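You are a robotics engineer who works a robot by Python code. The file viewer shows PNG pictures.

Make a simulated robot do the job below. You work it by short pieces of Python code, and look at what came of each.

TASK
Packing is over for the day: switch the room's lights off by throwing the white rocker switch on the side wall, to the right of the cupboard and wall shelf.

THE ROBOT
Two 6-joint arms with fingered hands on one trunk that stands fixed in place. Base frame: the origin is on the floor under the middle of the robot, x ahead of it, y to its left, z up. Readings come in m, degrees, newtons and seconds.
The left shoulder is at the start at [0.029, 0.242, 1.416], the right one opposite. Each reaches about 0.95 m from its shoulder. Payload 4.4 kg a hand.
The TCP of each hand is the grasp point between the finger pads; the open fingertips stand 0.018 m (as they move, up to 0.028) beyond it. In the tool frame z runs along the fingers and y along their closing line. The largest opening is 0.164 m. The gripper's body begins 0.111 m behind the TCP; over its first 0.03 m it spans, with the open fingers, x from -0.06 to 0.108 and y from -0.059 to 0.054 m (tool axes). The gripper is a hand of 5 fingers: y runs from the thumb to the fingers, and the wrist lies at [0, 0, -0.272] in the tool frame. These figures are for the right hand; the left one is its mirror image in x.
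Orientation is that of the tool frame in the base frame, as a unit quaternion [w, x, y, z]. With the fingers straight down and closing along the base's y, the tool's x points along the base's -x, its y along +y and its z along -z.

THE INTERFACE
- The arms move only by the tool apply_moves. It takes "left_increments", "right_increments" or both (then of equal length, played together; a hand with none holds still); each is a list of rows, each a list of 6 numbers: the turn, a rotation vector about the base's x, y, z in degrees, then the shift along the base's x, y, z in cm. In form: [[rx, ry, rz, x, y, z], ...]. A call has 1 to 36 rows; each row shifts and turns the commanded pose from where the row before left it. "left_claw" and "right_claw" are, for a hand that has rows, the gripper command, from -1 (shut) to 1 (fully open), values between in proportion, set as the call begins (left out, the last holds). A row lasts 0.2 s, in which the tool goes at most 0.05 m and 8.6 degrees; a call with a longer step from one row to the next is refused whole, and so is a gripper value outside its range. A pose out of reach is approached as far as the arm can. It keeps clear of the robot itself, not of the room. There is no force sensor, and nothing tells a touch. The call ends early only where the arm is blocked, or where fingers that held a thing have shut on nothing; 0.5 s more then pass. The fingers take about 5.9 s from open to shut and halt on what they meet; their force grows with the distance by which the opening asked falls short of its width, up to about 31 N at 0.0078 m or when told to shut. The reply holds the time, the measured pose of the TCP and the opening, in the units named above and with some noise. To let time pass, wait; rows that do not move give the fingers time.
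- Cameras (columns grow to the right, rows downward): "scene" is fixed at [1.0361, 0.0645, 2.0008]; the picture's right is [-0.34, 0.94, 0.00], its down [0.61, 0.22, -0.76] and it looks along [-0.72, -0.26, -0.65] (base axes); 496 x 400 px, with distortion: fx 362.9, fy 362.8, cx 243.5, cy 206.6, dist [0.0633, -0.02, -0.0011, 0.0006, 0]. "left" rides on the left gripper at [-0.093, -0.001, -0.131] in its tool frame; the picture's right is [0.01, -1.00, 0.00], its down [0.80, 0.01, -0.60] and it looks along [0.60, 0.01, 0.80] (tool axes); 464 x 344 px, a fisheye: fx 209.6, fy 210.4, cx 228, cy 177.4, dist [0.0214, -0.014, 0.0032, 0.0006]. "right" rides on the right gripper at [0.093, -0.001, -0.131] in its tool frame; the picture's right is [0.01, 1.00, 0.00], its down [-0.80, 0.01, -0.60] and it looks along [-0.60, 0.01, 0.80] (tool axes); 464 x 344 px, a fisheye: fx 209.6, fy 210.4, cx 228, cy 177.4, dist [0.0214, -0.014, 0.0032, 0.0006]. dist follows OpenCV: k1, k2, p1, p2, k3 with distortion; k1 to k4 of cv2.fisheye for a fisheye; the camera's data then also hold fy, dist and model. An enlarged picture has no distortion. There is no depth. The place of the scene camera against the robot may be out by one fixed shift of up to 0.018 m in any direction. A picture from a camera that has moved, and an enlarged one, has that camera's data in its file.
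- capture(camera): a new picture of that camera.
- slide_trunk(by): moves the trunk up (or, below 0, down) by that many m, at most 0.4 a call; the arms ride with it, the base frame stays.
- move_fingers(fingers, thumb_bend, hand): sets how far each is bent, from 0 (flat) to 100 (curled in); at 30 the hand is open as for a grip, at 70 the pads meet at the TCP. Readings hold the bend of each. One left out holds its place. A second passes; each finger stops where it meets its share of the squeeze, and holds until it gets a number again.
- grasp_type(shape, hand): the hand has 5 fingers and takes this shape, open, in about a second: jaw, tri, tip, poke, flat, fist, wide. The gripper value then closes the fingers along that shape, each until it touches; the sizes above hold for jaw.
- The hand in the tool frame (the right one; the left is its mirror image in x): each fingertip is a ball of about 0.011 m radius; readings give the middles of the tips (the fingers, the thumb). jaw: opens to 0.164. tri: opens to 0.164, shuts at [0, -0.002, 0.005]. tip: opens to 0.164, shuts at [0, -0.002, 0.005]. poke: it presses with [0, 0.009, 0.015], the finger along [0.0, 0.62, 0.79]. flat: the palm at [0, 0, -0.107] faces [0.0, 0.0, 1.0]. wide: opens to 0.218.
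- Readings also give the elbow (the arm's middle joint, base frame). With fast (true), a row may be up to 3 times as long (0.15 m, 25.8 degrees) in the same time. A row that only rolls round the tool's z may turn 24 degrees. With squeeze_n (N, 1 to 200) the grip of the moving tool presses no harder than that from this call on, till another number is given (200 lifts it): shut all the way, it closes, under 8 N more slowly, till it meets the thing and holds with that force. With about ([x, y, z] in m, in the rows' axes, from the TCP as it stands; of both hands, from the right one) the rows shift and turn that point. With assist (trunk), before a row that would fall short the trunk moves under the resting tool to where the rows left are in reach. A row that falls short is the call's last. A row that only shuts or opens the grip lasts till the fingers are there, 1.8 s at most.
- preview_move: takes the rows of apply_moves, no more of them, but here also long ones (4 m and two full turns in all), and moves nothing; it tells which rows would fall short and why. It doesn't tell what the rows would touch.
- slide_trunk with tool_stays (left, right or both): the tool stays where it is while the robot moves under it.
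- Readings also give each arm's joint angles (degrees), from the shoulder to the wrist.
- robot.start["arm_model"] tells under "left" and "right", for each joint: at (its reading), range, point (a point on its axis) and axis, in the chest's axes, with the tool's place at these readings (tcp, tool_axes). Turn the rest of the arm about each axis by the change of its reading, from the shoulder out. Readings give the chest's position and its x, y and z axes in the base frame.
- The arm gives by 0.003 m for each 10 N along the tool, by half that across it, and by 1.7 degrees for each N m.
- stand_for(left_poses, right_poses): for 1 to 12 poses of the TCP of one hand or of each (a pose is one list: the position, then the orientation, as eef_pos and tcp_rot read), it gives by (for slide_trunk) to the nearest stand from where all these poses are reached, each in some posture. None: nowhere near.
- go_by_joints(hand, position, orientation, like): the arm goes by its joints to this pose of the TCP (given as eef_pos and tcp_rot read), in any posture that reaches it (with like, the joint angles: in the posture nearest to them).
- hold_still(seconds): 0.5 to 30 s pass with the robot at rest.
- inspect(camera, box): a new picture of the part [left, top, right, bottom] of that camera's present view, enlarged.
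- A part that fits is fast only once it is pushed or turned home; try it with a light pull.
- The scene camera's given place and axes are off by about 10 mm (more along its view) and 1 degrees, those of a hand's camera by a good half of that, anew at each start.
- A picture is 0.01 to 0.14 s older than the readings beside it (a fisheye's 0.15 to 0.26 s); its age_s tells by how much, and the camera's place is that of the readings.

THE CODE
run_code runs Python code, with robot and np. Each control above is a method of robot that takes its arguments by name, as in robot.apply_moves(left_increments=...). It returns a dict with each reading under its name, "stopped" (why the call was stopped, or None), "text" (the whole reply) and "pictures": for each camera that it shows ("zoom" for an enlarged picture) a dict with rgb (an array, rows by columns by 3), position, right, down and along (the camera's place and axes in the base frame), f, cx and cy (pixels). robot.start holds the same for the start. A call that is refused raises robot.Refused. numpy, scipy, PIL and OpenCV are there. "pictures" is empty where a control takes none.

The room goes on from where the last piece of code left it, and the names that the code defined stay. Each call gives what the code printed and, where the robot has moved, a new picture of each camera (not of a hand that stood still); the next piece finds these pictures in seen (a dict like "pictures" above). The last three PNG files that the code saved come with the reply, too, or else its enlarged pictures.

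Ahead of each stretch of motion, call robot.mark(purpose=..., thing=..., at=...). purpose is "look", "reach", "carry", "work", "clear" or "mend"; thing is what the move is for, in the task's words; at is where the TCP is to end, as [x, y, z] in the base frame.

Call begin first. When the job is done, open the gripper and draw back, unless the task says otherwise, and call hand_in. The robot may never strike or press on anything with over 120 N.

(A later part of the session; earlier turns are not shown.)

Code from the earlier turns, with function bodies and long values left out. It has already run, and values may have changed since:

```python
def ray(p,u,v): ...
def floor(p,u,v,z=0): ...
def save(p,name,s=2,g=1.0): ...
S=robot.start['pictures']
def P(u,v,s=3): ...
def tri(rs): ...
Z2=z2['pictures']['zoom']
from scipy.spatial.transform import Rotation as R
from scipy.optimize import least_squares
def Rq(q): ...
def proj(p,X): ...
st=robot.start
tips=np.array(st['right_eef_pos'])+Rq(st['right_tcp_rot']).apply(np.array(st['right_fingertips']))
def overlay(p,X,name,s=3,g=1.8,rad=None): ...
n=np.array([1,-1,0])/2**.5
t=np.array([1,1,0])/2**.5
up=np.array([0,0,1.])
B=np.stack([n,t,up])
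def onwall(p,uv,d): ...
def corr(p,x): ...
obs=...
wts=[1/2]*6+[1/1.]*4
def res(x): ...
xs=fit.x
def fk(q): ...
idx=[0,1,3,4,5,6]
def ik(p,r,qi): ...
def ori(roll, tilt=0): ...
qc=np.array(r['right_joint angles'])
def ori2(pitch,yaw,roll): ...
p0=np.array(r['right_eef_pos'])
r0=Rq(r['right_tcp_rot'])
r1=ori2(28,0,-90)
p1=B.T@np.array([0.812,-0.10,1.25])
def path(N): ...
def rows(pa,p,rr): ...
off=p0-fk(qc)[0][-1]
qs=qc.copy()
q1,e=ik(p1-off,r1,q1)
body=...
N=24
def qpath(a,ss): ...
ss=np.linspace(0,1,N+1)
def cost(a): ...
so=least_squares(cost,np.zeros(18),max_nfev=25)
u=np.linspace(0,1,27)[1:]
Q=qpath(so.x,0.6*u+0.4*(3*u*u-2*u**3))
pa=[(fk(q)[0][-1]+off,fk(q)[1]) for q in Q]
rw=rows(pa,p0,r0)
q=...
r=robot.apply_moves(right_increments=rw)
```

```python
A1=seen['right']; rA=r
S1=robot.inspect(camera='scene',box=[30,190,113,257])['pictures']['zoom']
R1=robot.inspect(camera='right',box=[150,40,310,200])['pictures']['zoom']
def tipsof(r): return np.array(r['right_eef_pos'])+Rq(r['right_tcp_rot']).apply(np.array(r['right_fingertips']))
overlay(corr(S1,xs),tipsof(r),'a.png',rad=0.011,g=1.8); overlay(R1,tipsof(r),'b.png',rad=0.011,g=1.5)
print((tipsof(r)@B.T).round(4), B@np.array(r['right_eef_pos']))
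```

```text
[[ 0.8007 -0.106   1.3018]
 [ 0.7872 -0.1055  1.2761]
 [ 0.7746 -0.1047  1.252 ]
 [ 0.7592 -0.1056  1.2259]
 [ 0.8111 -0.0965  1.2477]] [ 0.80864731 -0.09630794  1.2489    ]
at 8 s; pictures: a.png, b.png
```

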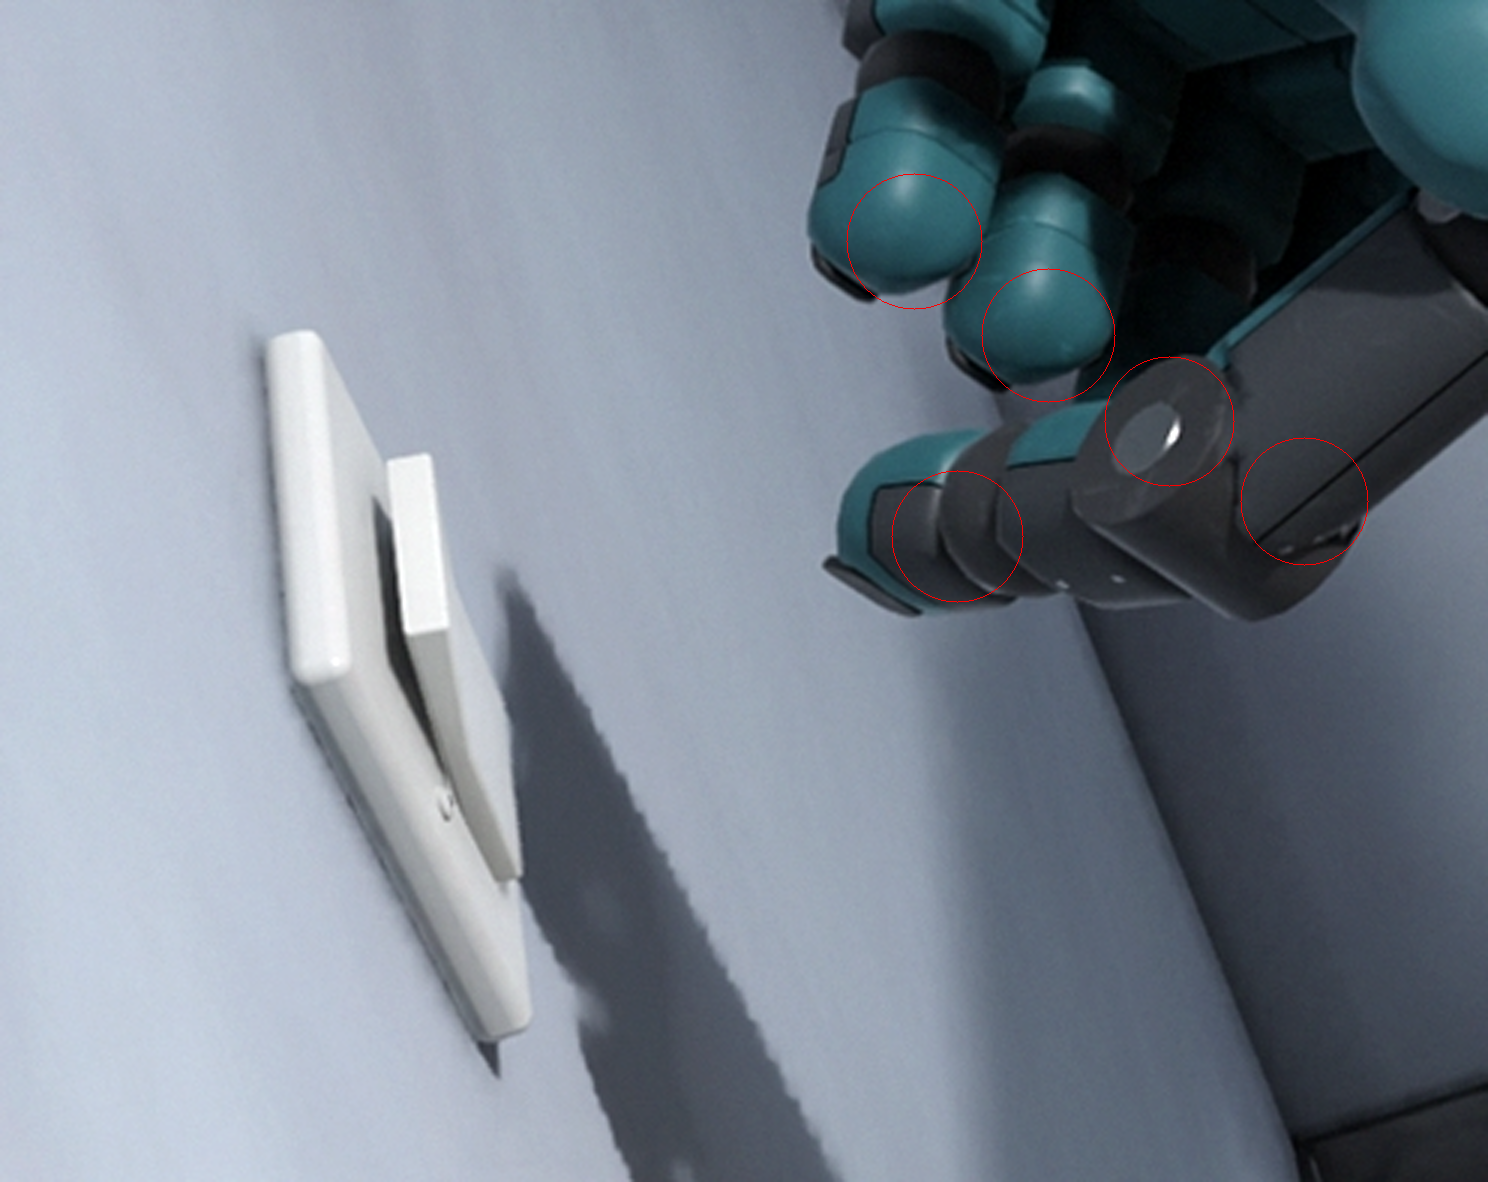

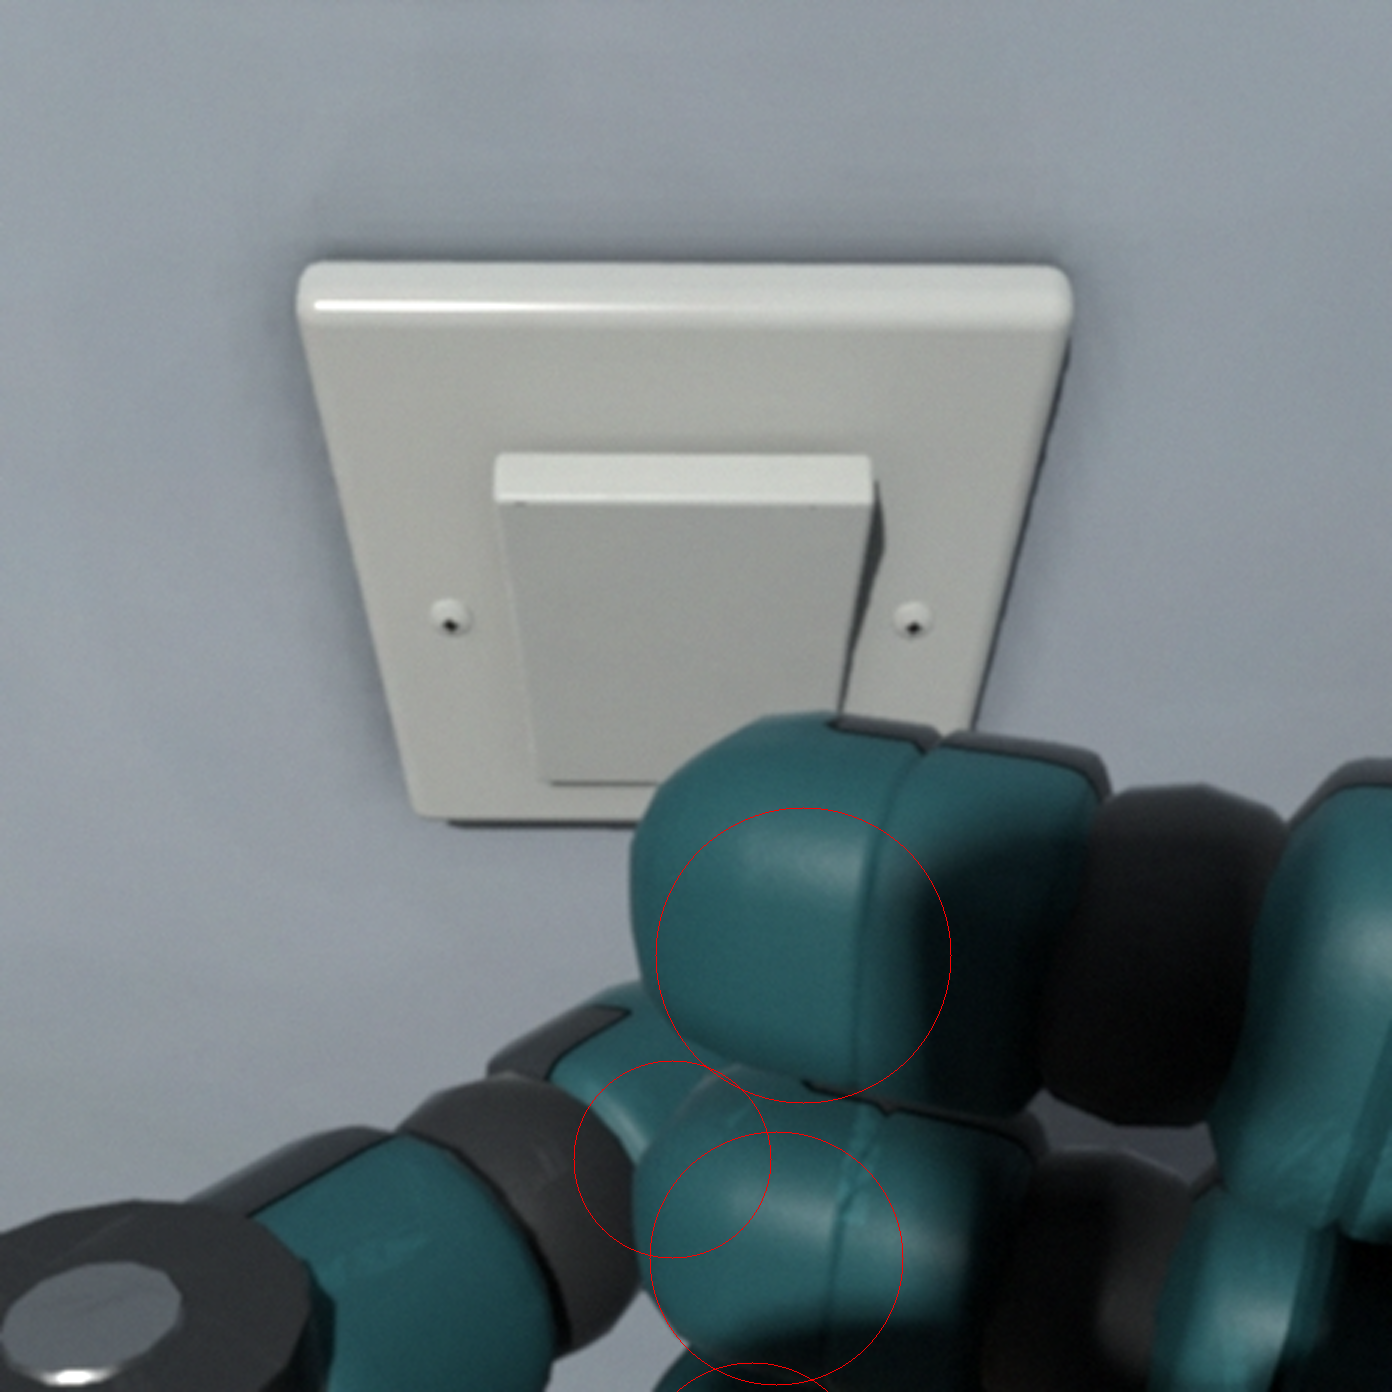

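```python
def corrh(p,rd,x):
    Rt=Rq(rd['right_tcp_rot']); return corr(p,np.concatenate([Rt.apply(x[:3]),Rt.apply(x[3:6])]))
T1=tipsof(rA)
sobs=obs+[(S1,T1[0],P(900,213)),(S1,T1[1],P(1032,305)),(S1,T1[4],P(930,522))]; sw=wts+[1/2,1/2,1/3]
hobs=[(R1,rA,T1[0],P(800,905),1/5),(R1,rA,T1[1],P(778,1215),1/5),
      (S['right'],st,tips[4],P(338,492),1/2),(S['right'],st,tips[0],P(1052,357),1/2),(S['right'],st,tips[1],P(1024,452),1/2),(S['right'],st,tips[2],P(996,535),1/2),(S['right'],st,tips[3],P(968,608),1/2)]
feat={'rockTL':[('s',S1,P(447,628)),('h1',R1,P(496,502))],
      'rockTR':[('s',S1,P(431,455)),('h1',R1,P(874,505))],
      'rockBL':[('s',S1,P(521,876)),('h1',R1,P(538,779))],
      'screwL':[('s',S1,P(451,803)),('h1',R1,P(450,624))],
      'screwR':[('h0',Z2,P(622,652)),('h1',R1,P(914,628))],
      'plateTL':[('s',S1,P(348,672)),('h1',R1,P(304,320))],
      'plateTR':[('s',S1,P(316,336)),('h1',R1,P(1066,324))],
      'plateBL':[('s',S1,P(529,1022)),('h1',R1,P(418,815))]}
def res2(x):
    a,h=x[:6],x[6:12]; X=x[12:].reshape(-1,3)
    o=[(proj(corr(p,a),Y)[0]-np.array(uv))*w for (p,Y,uv),w in zip(sobs,sw)]
    o+=[(proj(corrh(p,rd,h),Y)[0]-np.array(uv))*w for p,rd,Y,uv,w in hobs]
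    for Y,ob in zip(X,feat.values()):
        for k,p,uv in ob:
            c=corr(p,a) if k=='s' else corrh(p,rA if k=='h1' else st,h)
            o.append((proj(c,Y)[0]-np.array(uv))/(4 if k=='h0' else 2))
    return np.concatenate(o+[a[:3]/0.03,a[3:]/0.015,h[:3]/0.012,h[3:]/0.005])
x0=np.concatenate([xs,np.zeros(6),np.tile(B.T@[0.89,-0.1,1.24],len(feat))])
f2=least_squares(res2,x0); xs2,xh=f2.x[:6],f2.x[6:12]
print(np.degrees(xs2[:3]),xs2[3:],np.degrees(xh[:3]),xh[3:]); print(f2.fun.round(1))
for k,Y in zip(feat,f2.x[12:].reshape(-1,3)): print(k,(B@Y).round(4))
S1c=corr(S1,xs2)
def ont(p,uv,tt):
    o,d=ray(p,*uv); return B@(o+d*(tt-o@t)/(d@t))
tl=(B@f2.x[12:15])[1]
print('profile',[ont(S1c,P(*q),tl).round(4) for q in [(447,628),(468,760),(521,876),(406,632),(441,770),(499,880)]])
print('thumb front',ont(S1c,P(838,515),-0.099).round(4),ont(S1c,P(823,565),-0.10).round(4))
```

```text
[ 0.24269714 -1.46487792  0.57980238] [ 0.02382691  0.00169979 -0.01905175] [-0.05059771 -0.00771057 -0.16243559] [-0.00507468  0.00029473  0.00156462]
[ 0.8 -1.1 -0.2 -0.4 -0.3  0.1 -0.8  0.3 -0.7  0.1 -0.9 -0.7  2.1 -0.7
  0.6  1.   2.1 -0.8  1.3  0.4 -0.7  0.5 -0.4  1.3  0.6 -0.7  0.1 -0.3
 -0.3  0.5  0.8  0.7 -0.4 -0.3 -0.3  0.3 -0.2  0.1 -0.   0.2  0.2  0.2
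  0.1 -0.2  0.   0.   0.  -0.  -0.1 -0.1 -0.   0.1 -0.  -0.  -0.   0.
  0.  -0.  -0.  -0.   0.1  0.1  0.  -0.1  0.1  0.2  0.1 -0.1  0.1  0.1
  0.1 -0.1  0.1 -0.9  0.3  1.6  0.1 -1.3 -0.1 -0.  -0.2 -1.   0.1  0.3]
rockTL [ 0.8806 -0.0762  1.2687]
rockTR [ 0.8804 -0.1193  1.2692]
rockBL [ 0.8872 -0.0767  1.2147]
screwL [ 0.8895 -0.0669  1.242 ]
screwR [ 0.8887 -0.1284  1.2434]
plateTL [ 0.8918 -0.056   1.2822]
plateTR [ 0.8919 -0.139   1.2832]
plateBL [ 0.8914 -0.0566  1.2015]
profile [array([ 0.8807, -0.0762,  1.269 ]), array([ 0.8864, -0.0762,  1.2418]), array([ 0.887 , -0.0762,  1.2151]), array([ 0.8862, -0.0762,  1.2704]), array([ 0.8906, -0.0762,  1.2413]), array([ 0.8902, -0.0762,  1.2155])]
thumb front [ 0.8251 -0.099   1.2513] [ 0.8303 -0.1     1.2412]
at 8 s; pictures: none, as the robot has not moved
```

```python
cur=B@np.array(rA['right_eef_pos']); goal=np.array([0.857,-0.096,1.2605]); D=goal-cur
fr=np.array([0.2,0.3,0.25,0.17,0.08]); fz=np.array([0.3,0.35,0.25,0.1,0])
rw=[[0,0,0,*(B.T@(D*np.array([a,b,b]))*100)] for a,b in zip(fr,fz)]
robot.mark(purpose='reach',thing='white rocker switch',at=(B.T@goal).round(4).tolist())
r=robot.apply_moves(right_increments=rw); rB=r
print(r['stopped'],B@np.array(r['right_eef_pos']),r['right_joint angles'],(tipsof(r)@B.T).round(4))
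S2=robot.inspect(camera='scene',box=[30,190,113,257])['pictures']['zoom']
R2=robot.inspect(camera='right',box=[140,50,320,230])['pictures']['zoom']
FX=f2.x[12:].reshape(-1,3)
overlay(corr(S2,xs2),np.vstack([tipsof(r),FX]),'a.png',g=1.8); overlay(corrh(R2,r,xh),np.vstack([tipsof(r),FX]),'b.png',g=1.5)
```

```text
None [ 0.85376073 -0.09927779  1.2627    ] [-2.6, 88.9, 0.0, 112.6, -152.4, 68.5, -9.6] [[ 0.8459 -0.109   1.3156]
 [ 0.8324 -0.1086  1.2899]
 [ 0.8197 -0.1077  1.2659]
 [ 0.8044 -0.1087  1.2397]
 [ 0.8562 -0.0995  1.2615]]
at 10 s; pictures: scene, right, a.png, b.png
```

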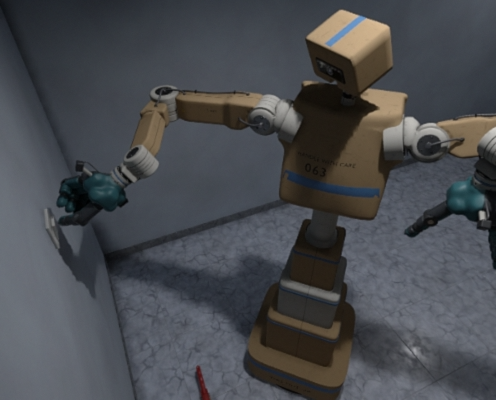

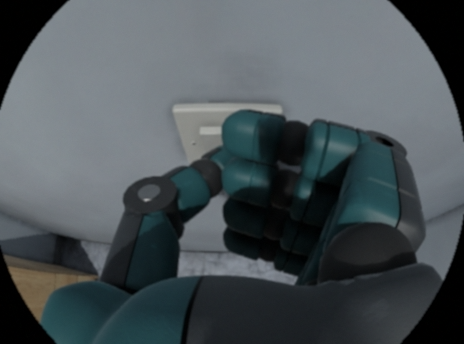

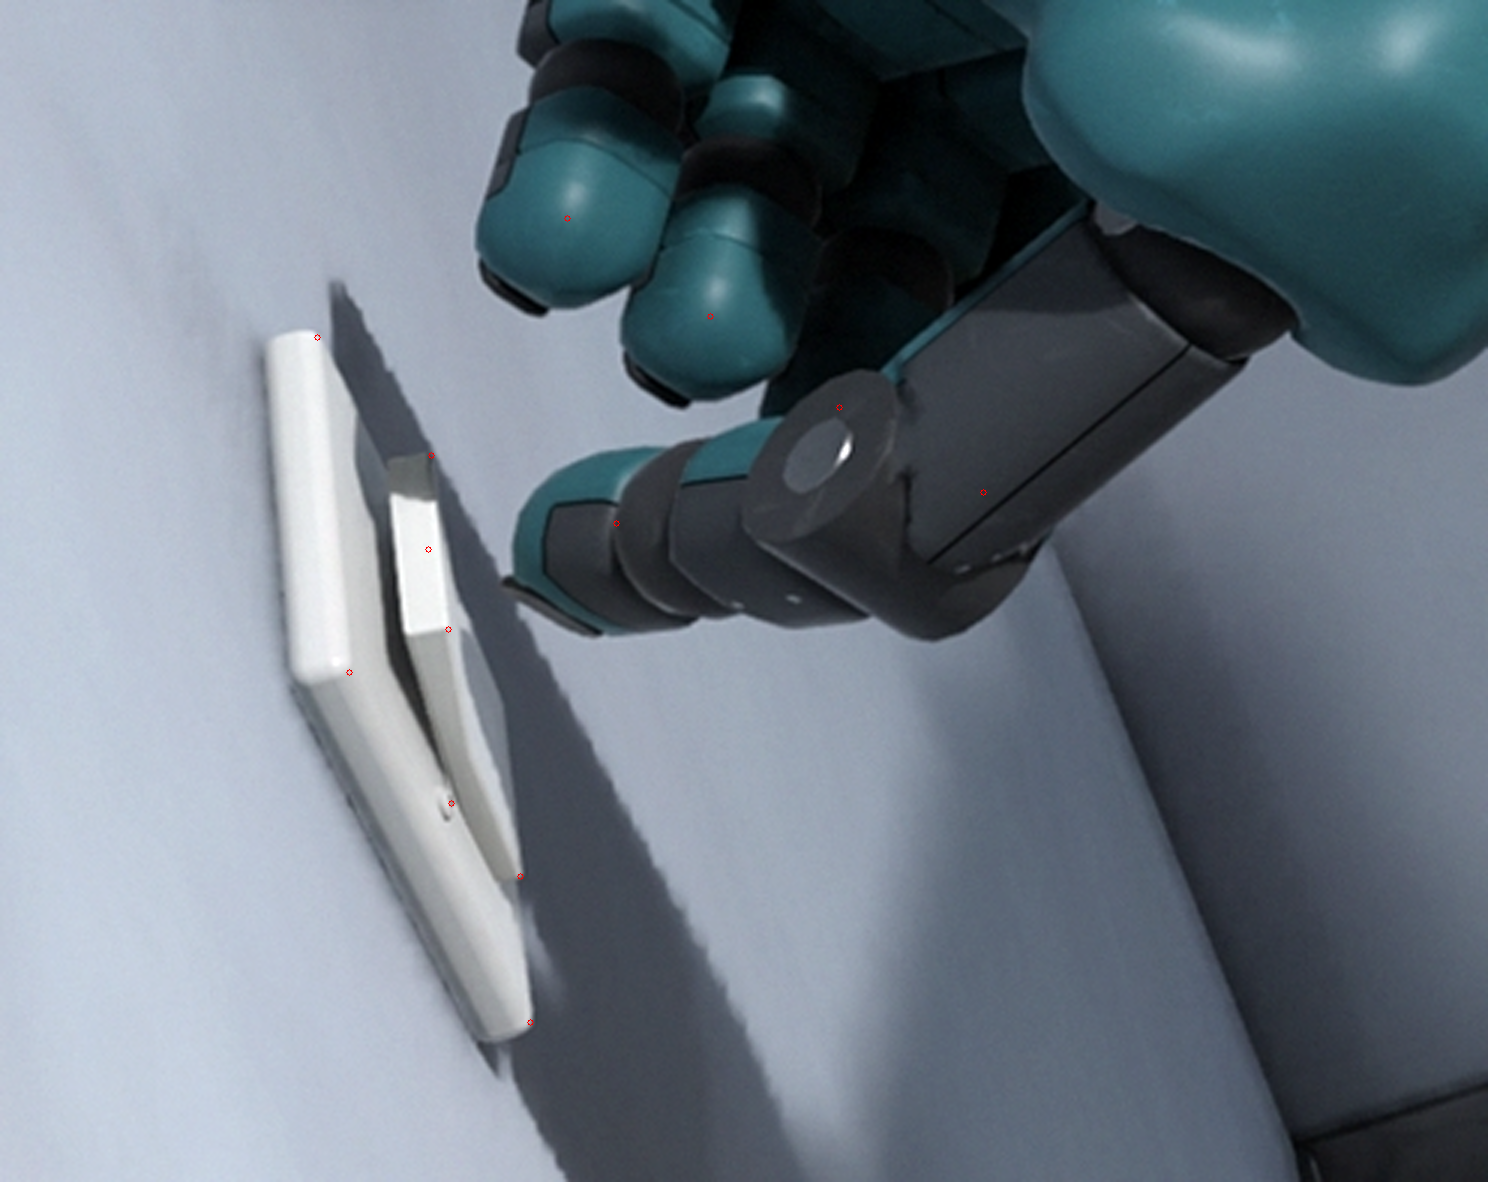

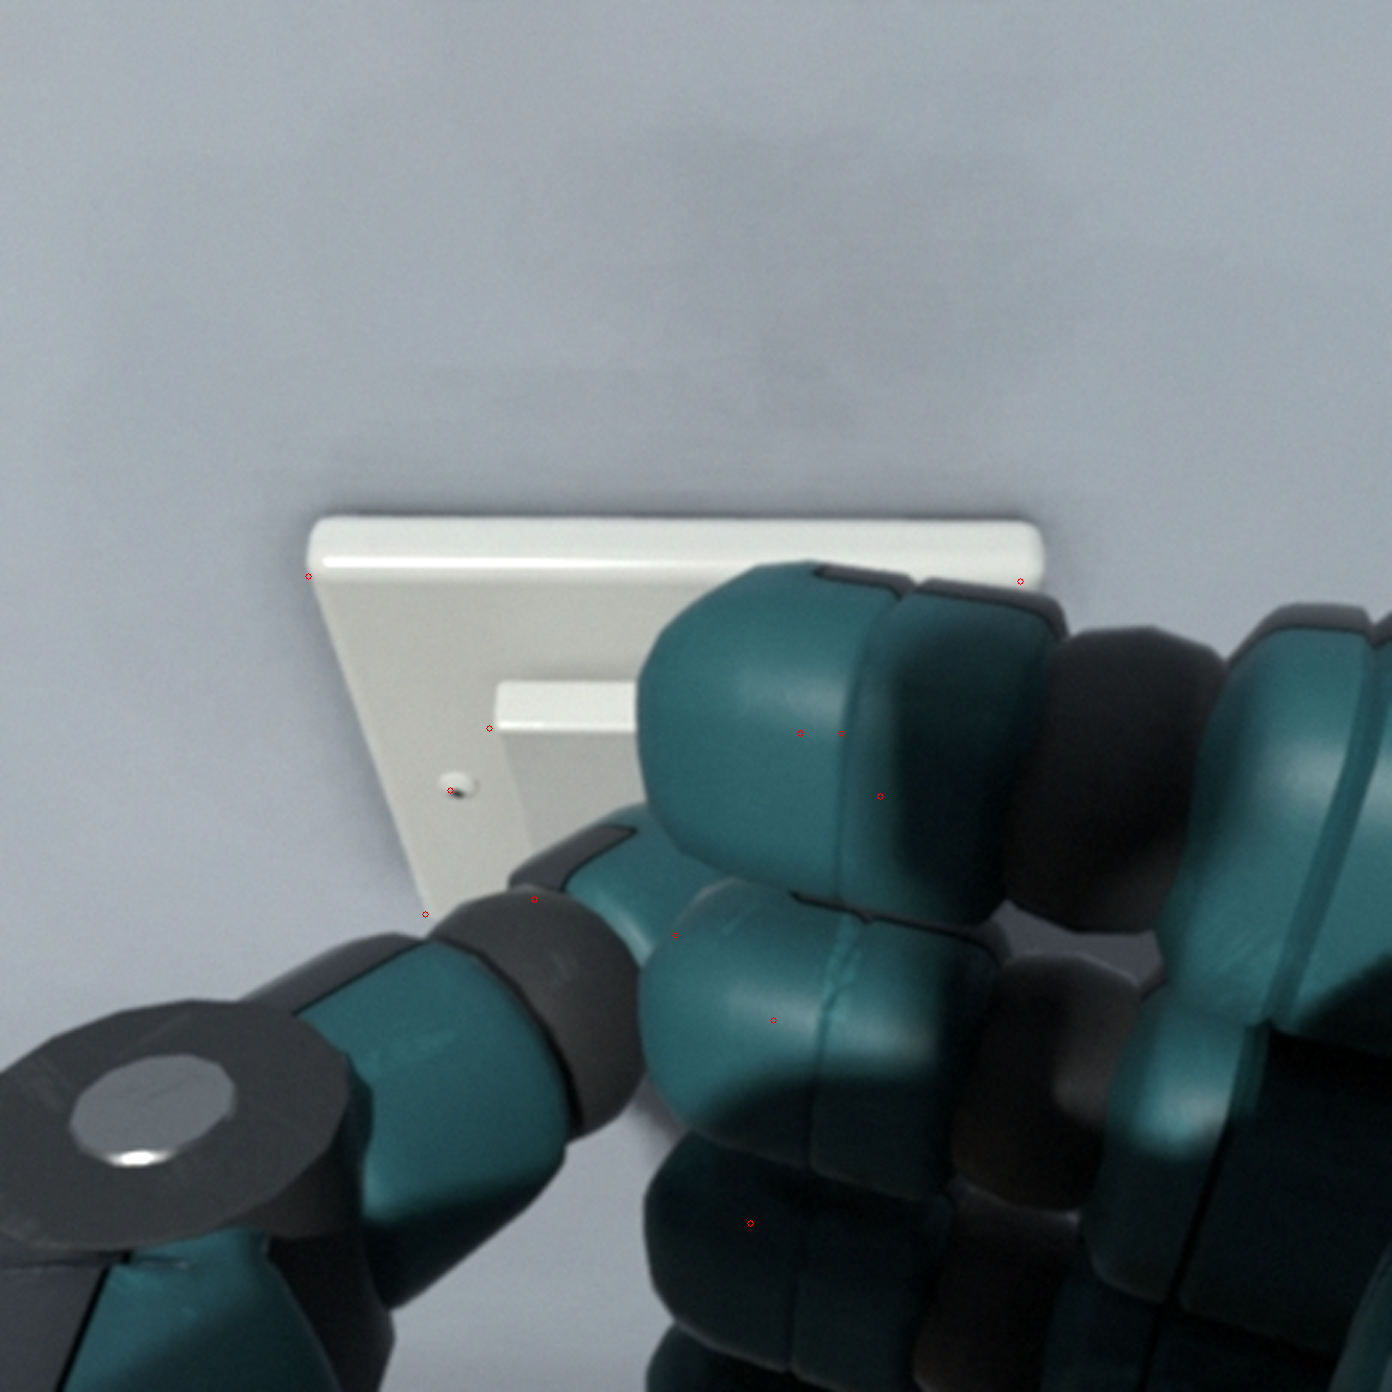

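```python
steps=[0.5,0.45,0.35,0.25,0.2,0.15]
robot.mark(purpose='work',thing='white rocker switch',at=(np.array(rB['right_eef_pos'])+n*sum(steps)/100).round(4).tolist())
r=robot.apply_moves(right_increments=[[0,0,0,*(n*s)] for s in steps]); rC=r
print(r['stopped'],B@np.array(r['right_eef_pos']),r['right_tcp_rot'],r['right_bend'],r['right_fingertips'],(tipsof(r)@B.T).round(4))
S3=robot.inspect(camera='scene',box=[30,190,113,257])['pictures']['zoom']; save(S3,'a.png',3,1.8)
```

```text
None [ 0.86422591 -0.09588368  1.2642    ] [0.192, 0.795, -0.327, 0.472] [77.0, 70.0] [[0.0428, 0.0097, -0.0321], [0.0138, 0.0092, -0.0318], [-0.0134, 0.0083, -0.0315], [-0.0437, 0.0092, -0.0326], [0.0003, 0.0027, 0.0017]] [[ 0.8567 -0.1058  1.3171]
 [ 0.843  -0.1053  1.2915]
 [ 0.8302 -0.1044  1.2675]
 [ 0.8147 -0.1054  1.2415]
 [ 0.8659 -0.0986  1.2636]]
at 11 s; pictures: scene, right, left, a.png
```

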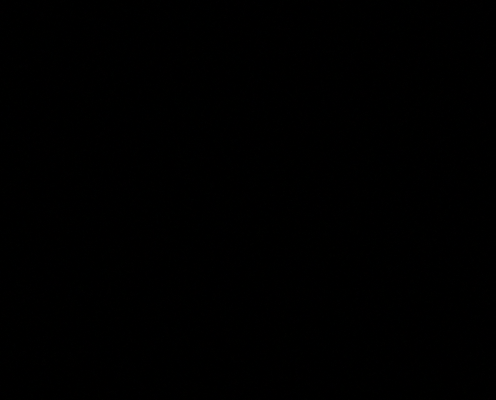

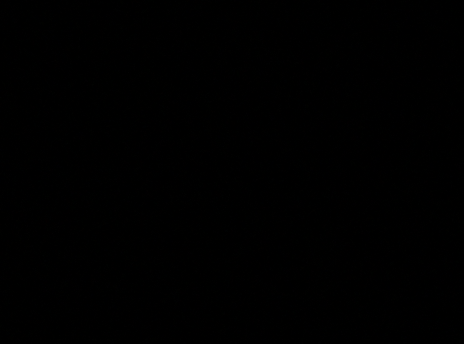

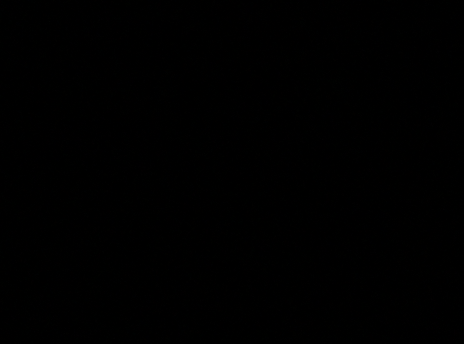

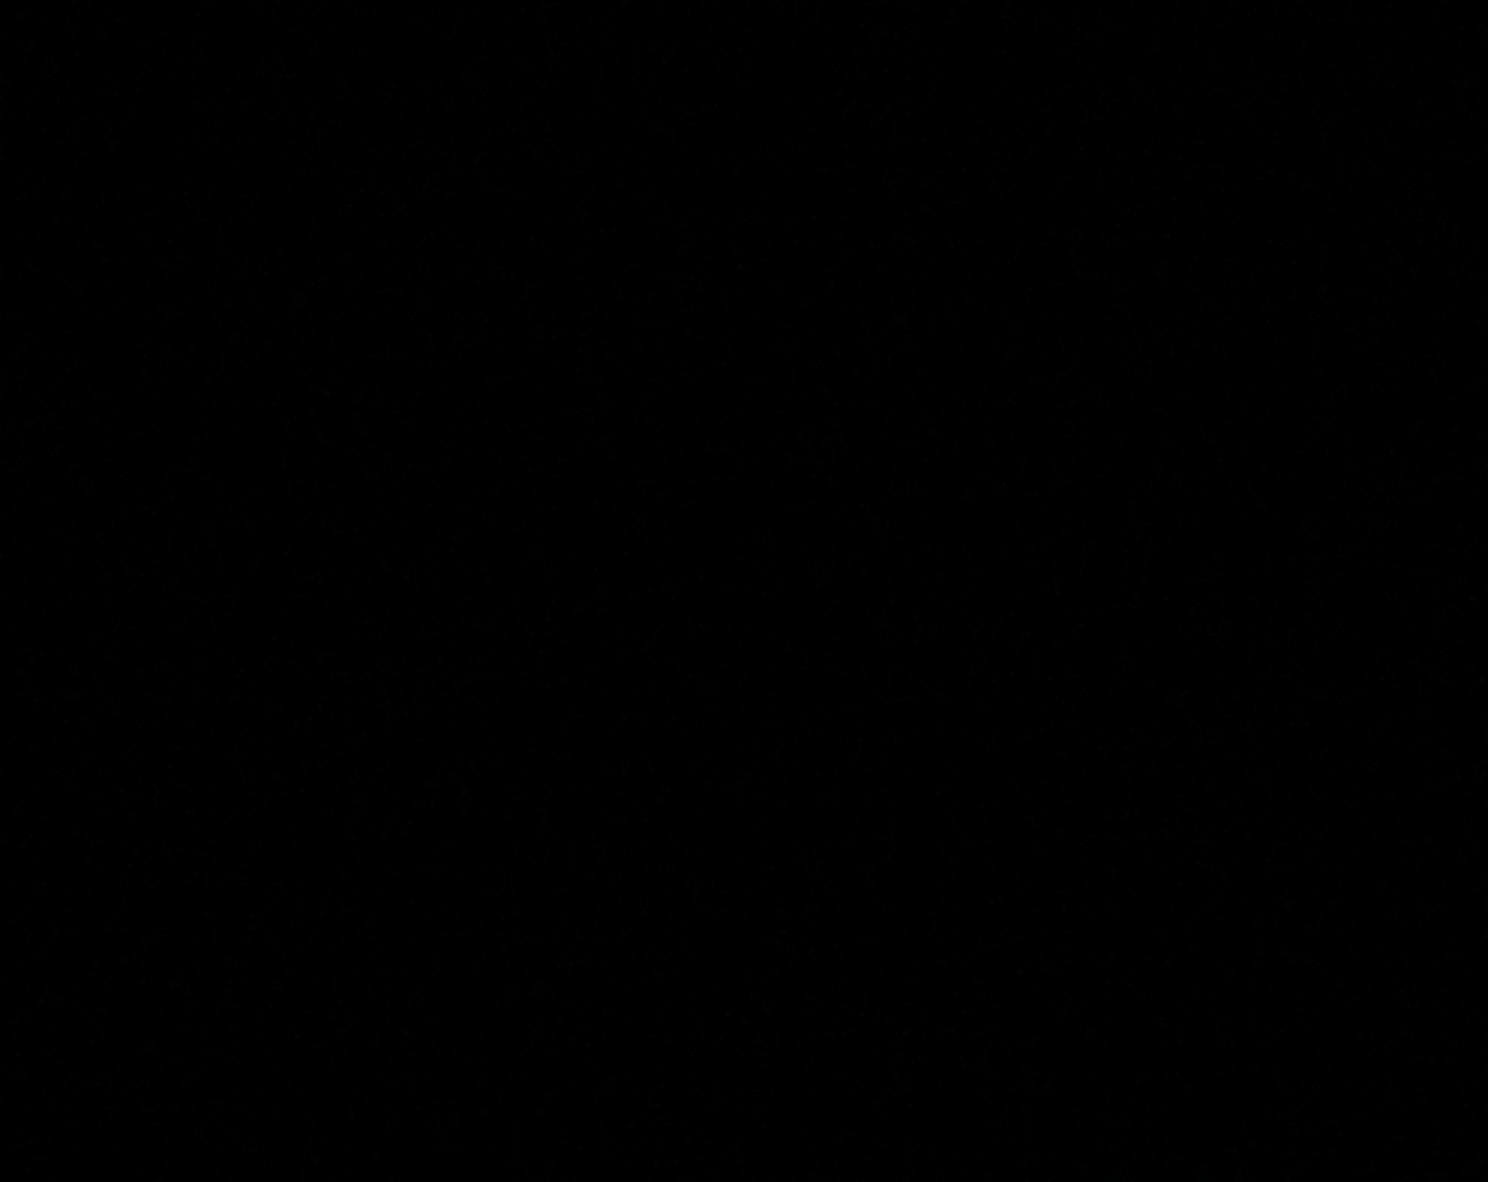

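```python
back=[(-1.0,0,0),(-2.0,0,0),(-2.5,0.3,-0.3),(-2.5,0.8,-0.6),(-2.0,1.0,-0.6),(-1.0,0.6,-0.3)]
rw=[[0,0,0,*(B.T@np.array(b))] for b in back]
pp=np.array(rB['right_eef_pos'])+n*0.019; q=np.array(rC['right_joint angles'])
for w in rw:
    pp=pp+np.array(w[3:])/100; q,e=ik(pp-off,r1,q); print((B@pp).round(3),q.round(0),round(e,4))
print(robot.preview_move(right_increments=rw)['text'])
```

```text
[ 0.863 -0.099  1.263] [  -1.   87.    0.  111. -153.   69.  -12.] 0.0
[ 0.843 -0.099  1.263] [  -5.   92.    0.  115. -152.   69.   -6.] 0.0
[ 0.818 -0.096  1.26 ] [  -9.   97.    0.  120. -152.   69.    2.] 0.0
[ 0.793 -0.088  1.254] [  -9.   96.    0.  125. -154.   74.    4.] 0.0
[ 0.773 -0.078  1.248] [  -6.   89.    0.  128. -157.   80.   -0.] 0.0
[ 0.763 -0.072  1.245] [  -5.   85.    0.  130. -158.   84.   -3.] 0.0
every row is in reach
right fingertips at the last pose, as now bent (base frame): [[0.477, -0.593, 1.299], [0.468, -0.583, 1.273], [0.458, -0.574, 1.248], [0.449, -0.564, 1.223], [0.489, -0.595, 1.245]]
at 11 s; pictures: scene
```

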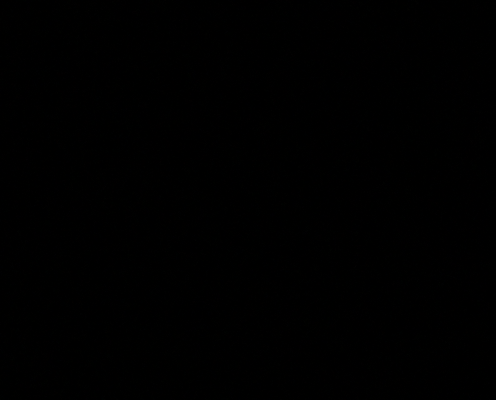

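```python
robot.mark(purpose='clear',thing='white rocker switch',at=pp.round(3).tolist())
r=robot.apply_moves(right_increments=rw); print(r['stopped'],B@np.array(r['right_eef_pos']))
if r['stopped'] is None and np.array(r['right_eef_pos'])@n<0.79:
    r=robot.grasp_type(shape='jaw',hand='right'); print(r['text']); print((tipsof(r)@B.T).round(3))
for c in ('scene','right','left'):
    a=robot.capture(camera=c)['pictures'][c]['rgb']; print(c,a.mean().round(2),'start',S[c]['rgb'].mean().round(1))
```

```text
None [ 0.76452385 -0.07198347  1.2468    ]
t: 15.0
left_eef_pos: [0.2834, 0.3356, 1.2955]
left_tcp_rot: [-0.001, -0.001, 1.0, 0.002]
left_width: 0.1639
left_shape: jaw
left_bend: [30.0, 30.0]
left_fingertips: [[-0.0434, 0.0931, 0.0057], [-0.0143, 0.0925, 0.0055], [0.0139, 0.0929, 0.0055], [0.0426, 0.0927, 0.0063], [-0.0006, -0.0968, 0.0034]]
left_joint angles: [23.3, 111.7, 0.0, 137.1, -58.6, 89.4, -40.4]
left_elbow: [0.0468, 0.5653, 1.5579]
right_eef_pos: [0.4897, -0.5915, 1.2468]
right_tcp_rot: [0.195, 0.794, -0.328, 0.474]
right_width: 0.1614
right_shape: jaw
right_bend: [33.0, 30.0]
right_fingertips: [[0.0429, 0.0864, 0.0082], [0.0144, 0.0856, 0.0084], [-0.0147, 0.0862, 0.0082], [-0.0432, 0.0861, 0.0075], [0.0, -0.0873, 0.0071]]
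right_joint angles: [-5.2, 86.7, 0.0, 129.0, -157.5, 82.2, -1.9]
right_elbow: [0.0376, -0.5968, 1.3913]
trunk travel left (down, up): [-0.666, 0.075]
chest position: [0.0055, -0.0009, 1.4128]
chest axes: [[1.0, 0.0, -0.0045], [0.0, 1.0, 0.0008], [0.0045, -0.0008, 1.0]]
[[ 0.792 -0.158  1.281]
 [ 0.779 -0.158  1.255]
 [ 0.765 -0.158  1.23 ]
 [ 0.751 -0.158  1.205]
 [ 0.771  0.015  1.244]]
scene 0.26 start 75.3
right 0.28 start 62.5
left 0.26 start 60.6
at 15 s; pictures: scene, right, left
```

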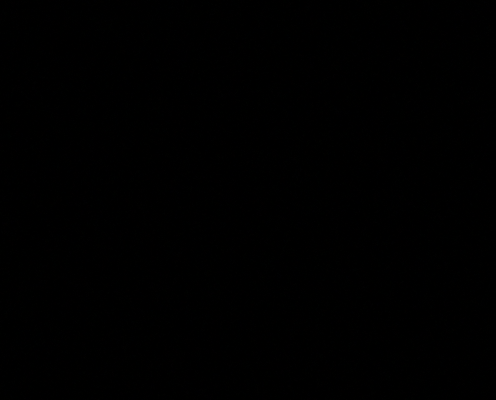

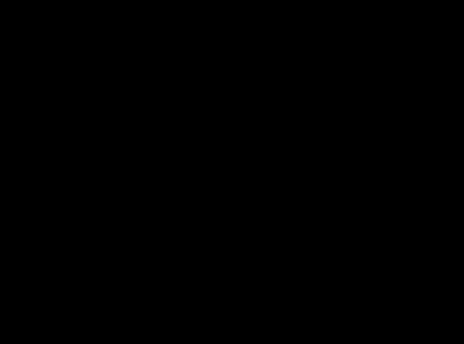

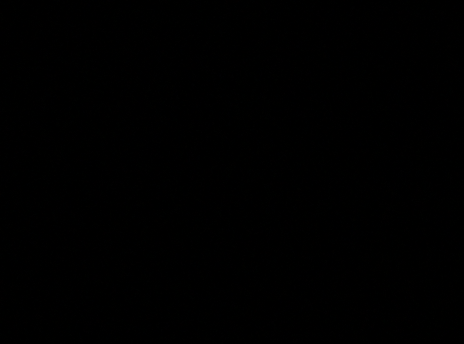

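Request:
hand_in()

```text
Handed in.
```

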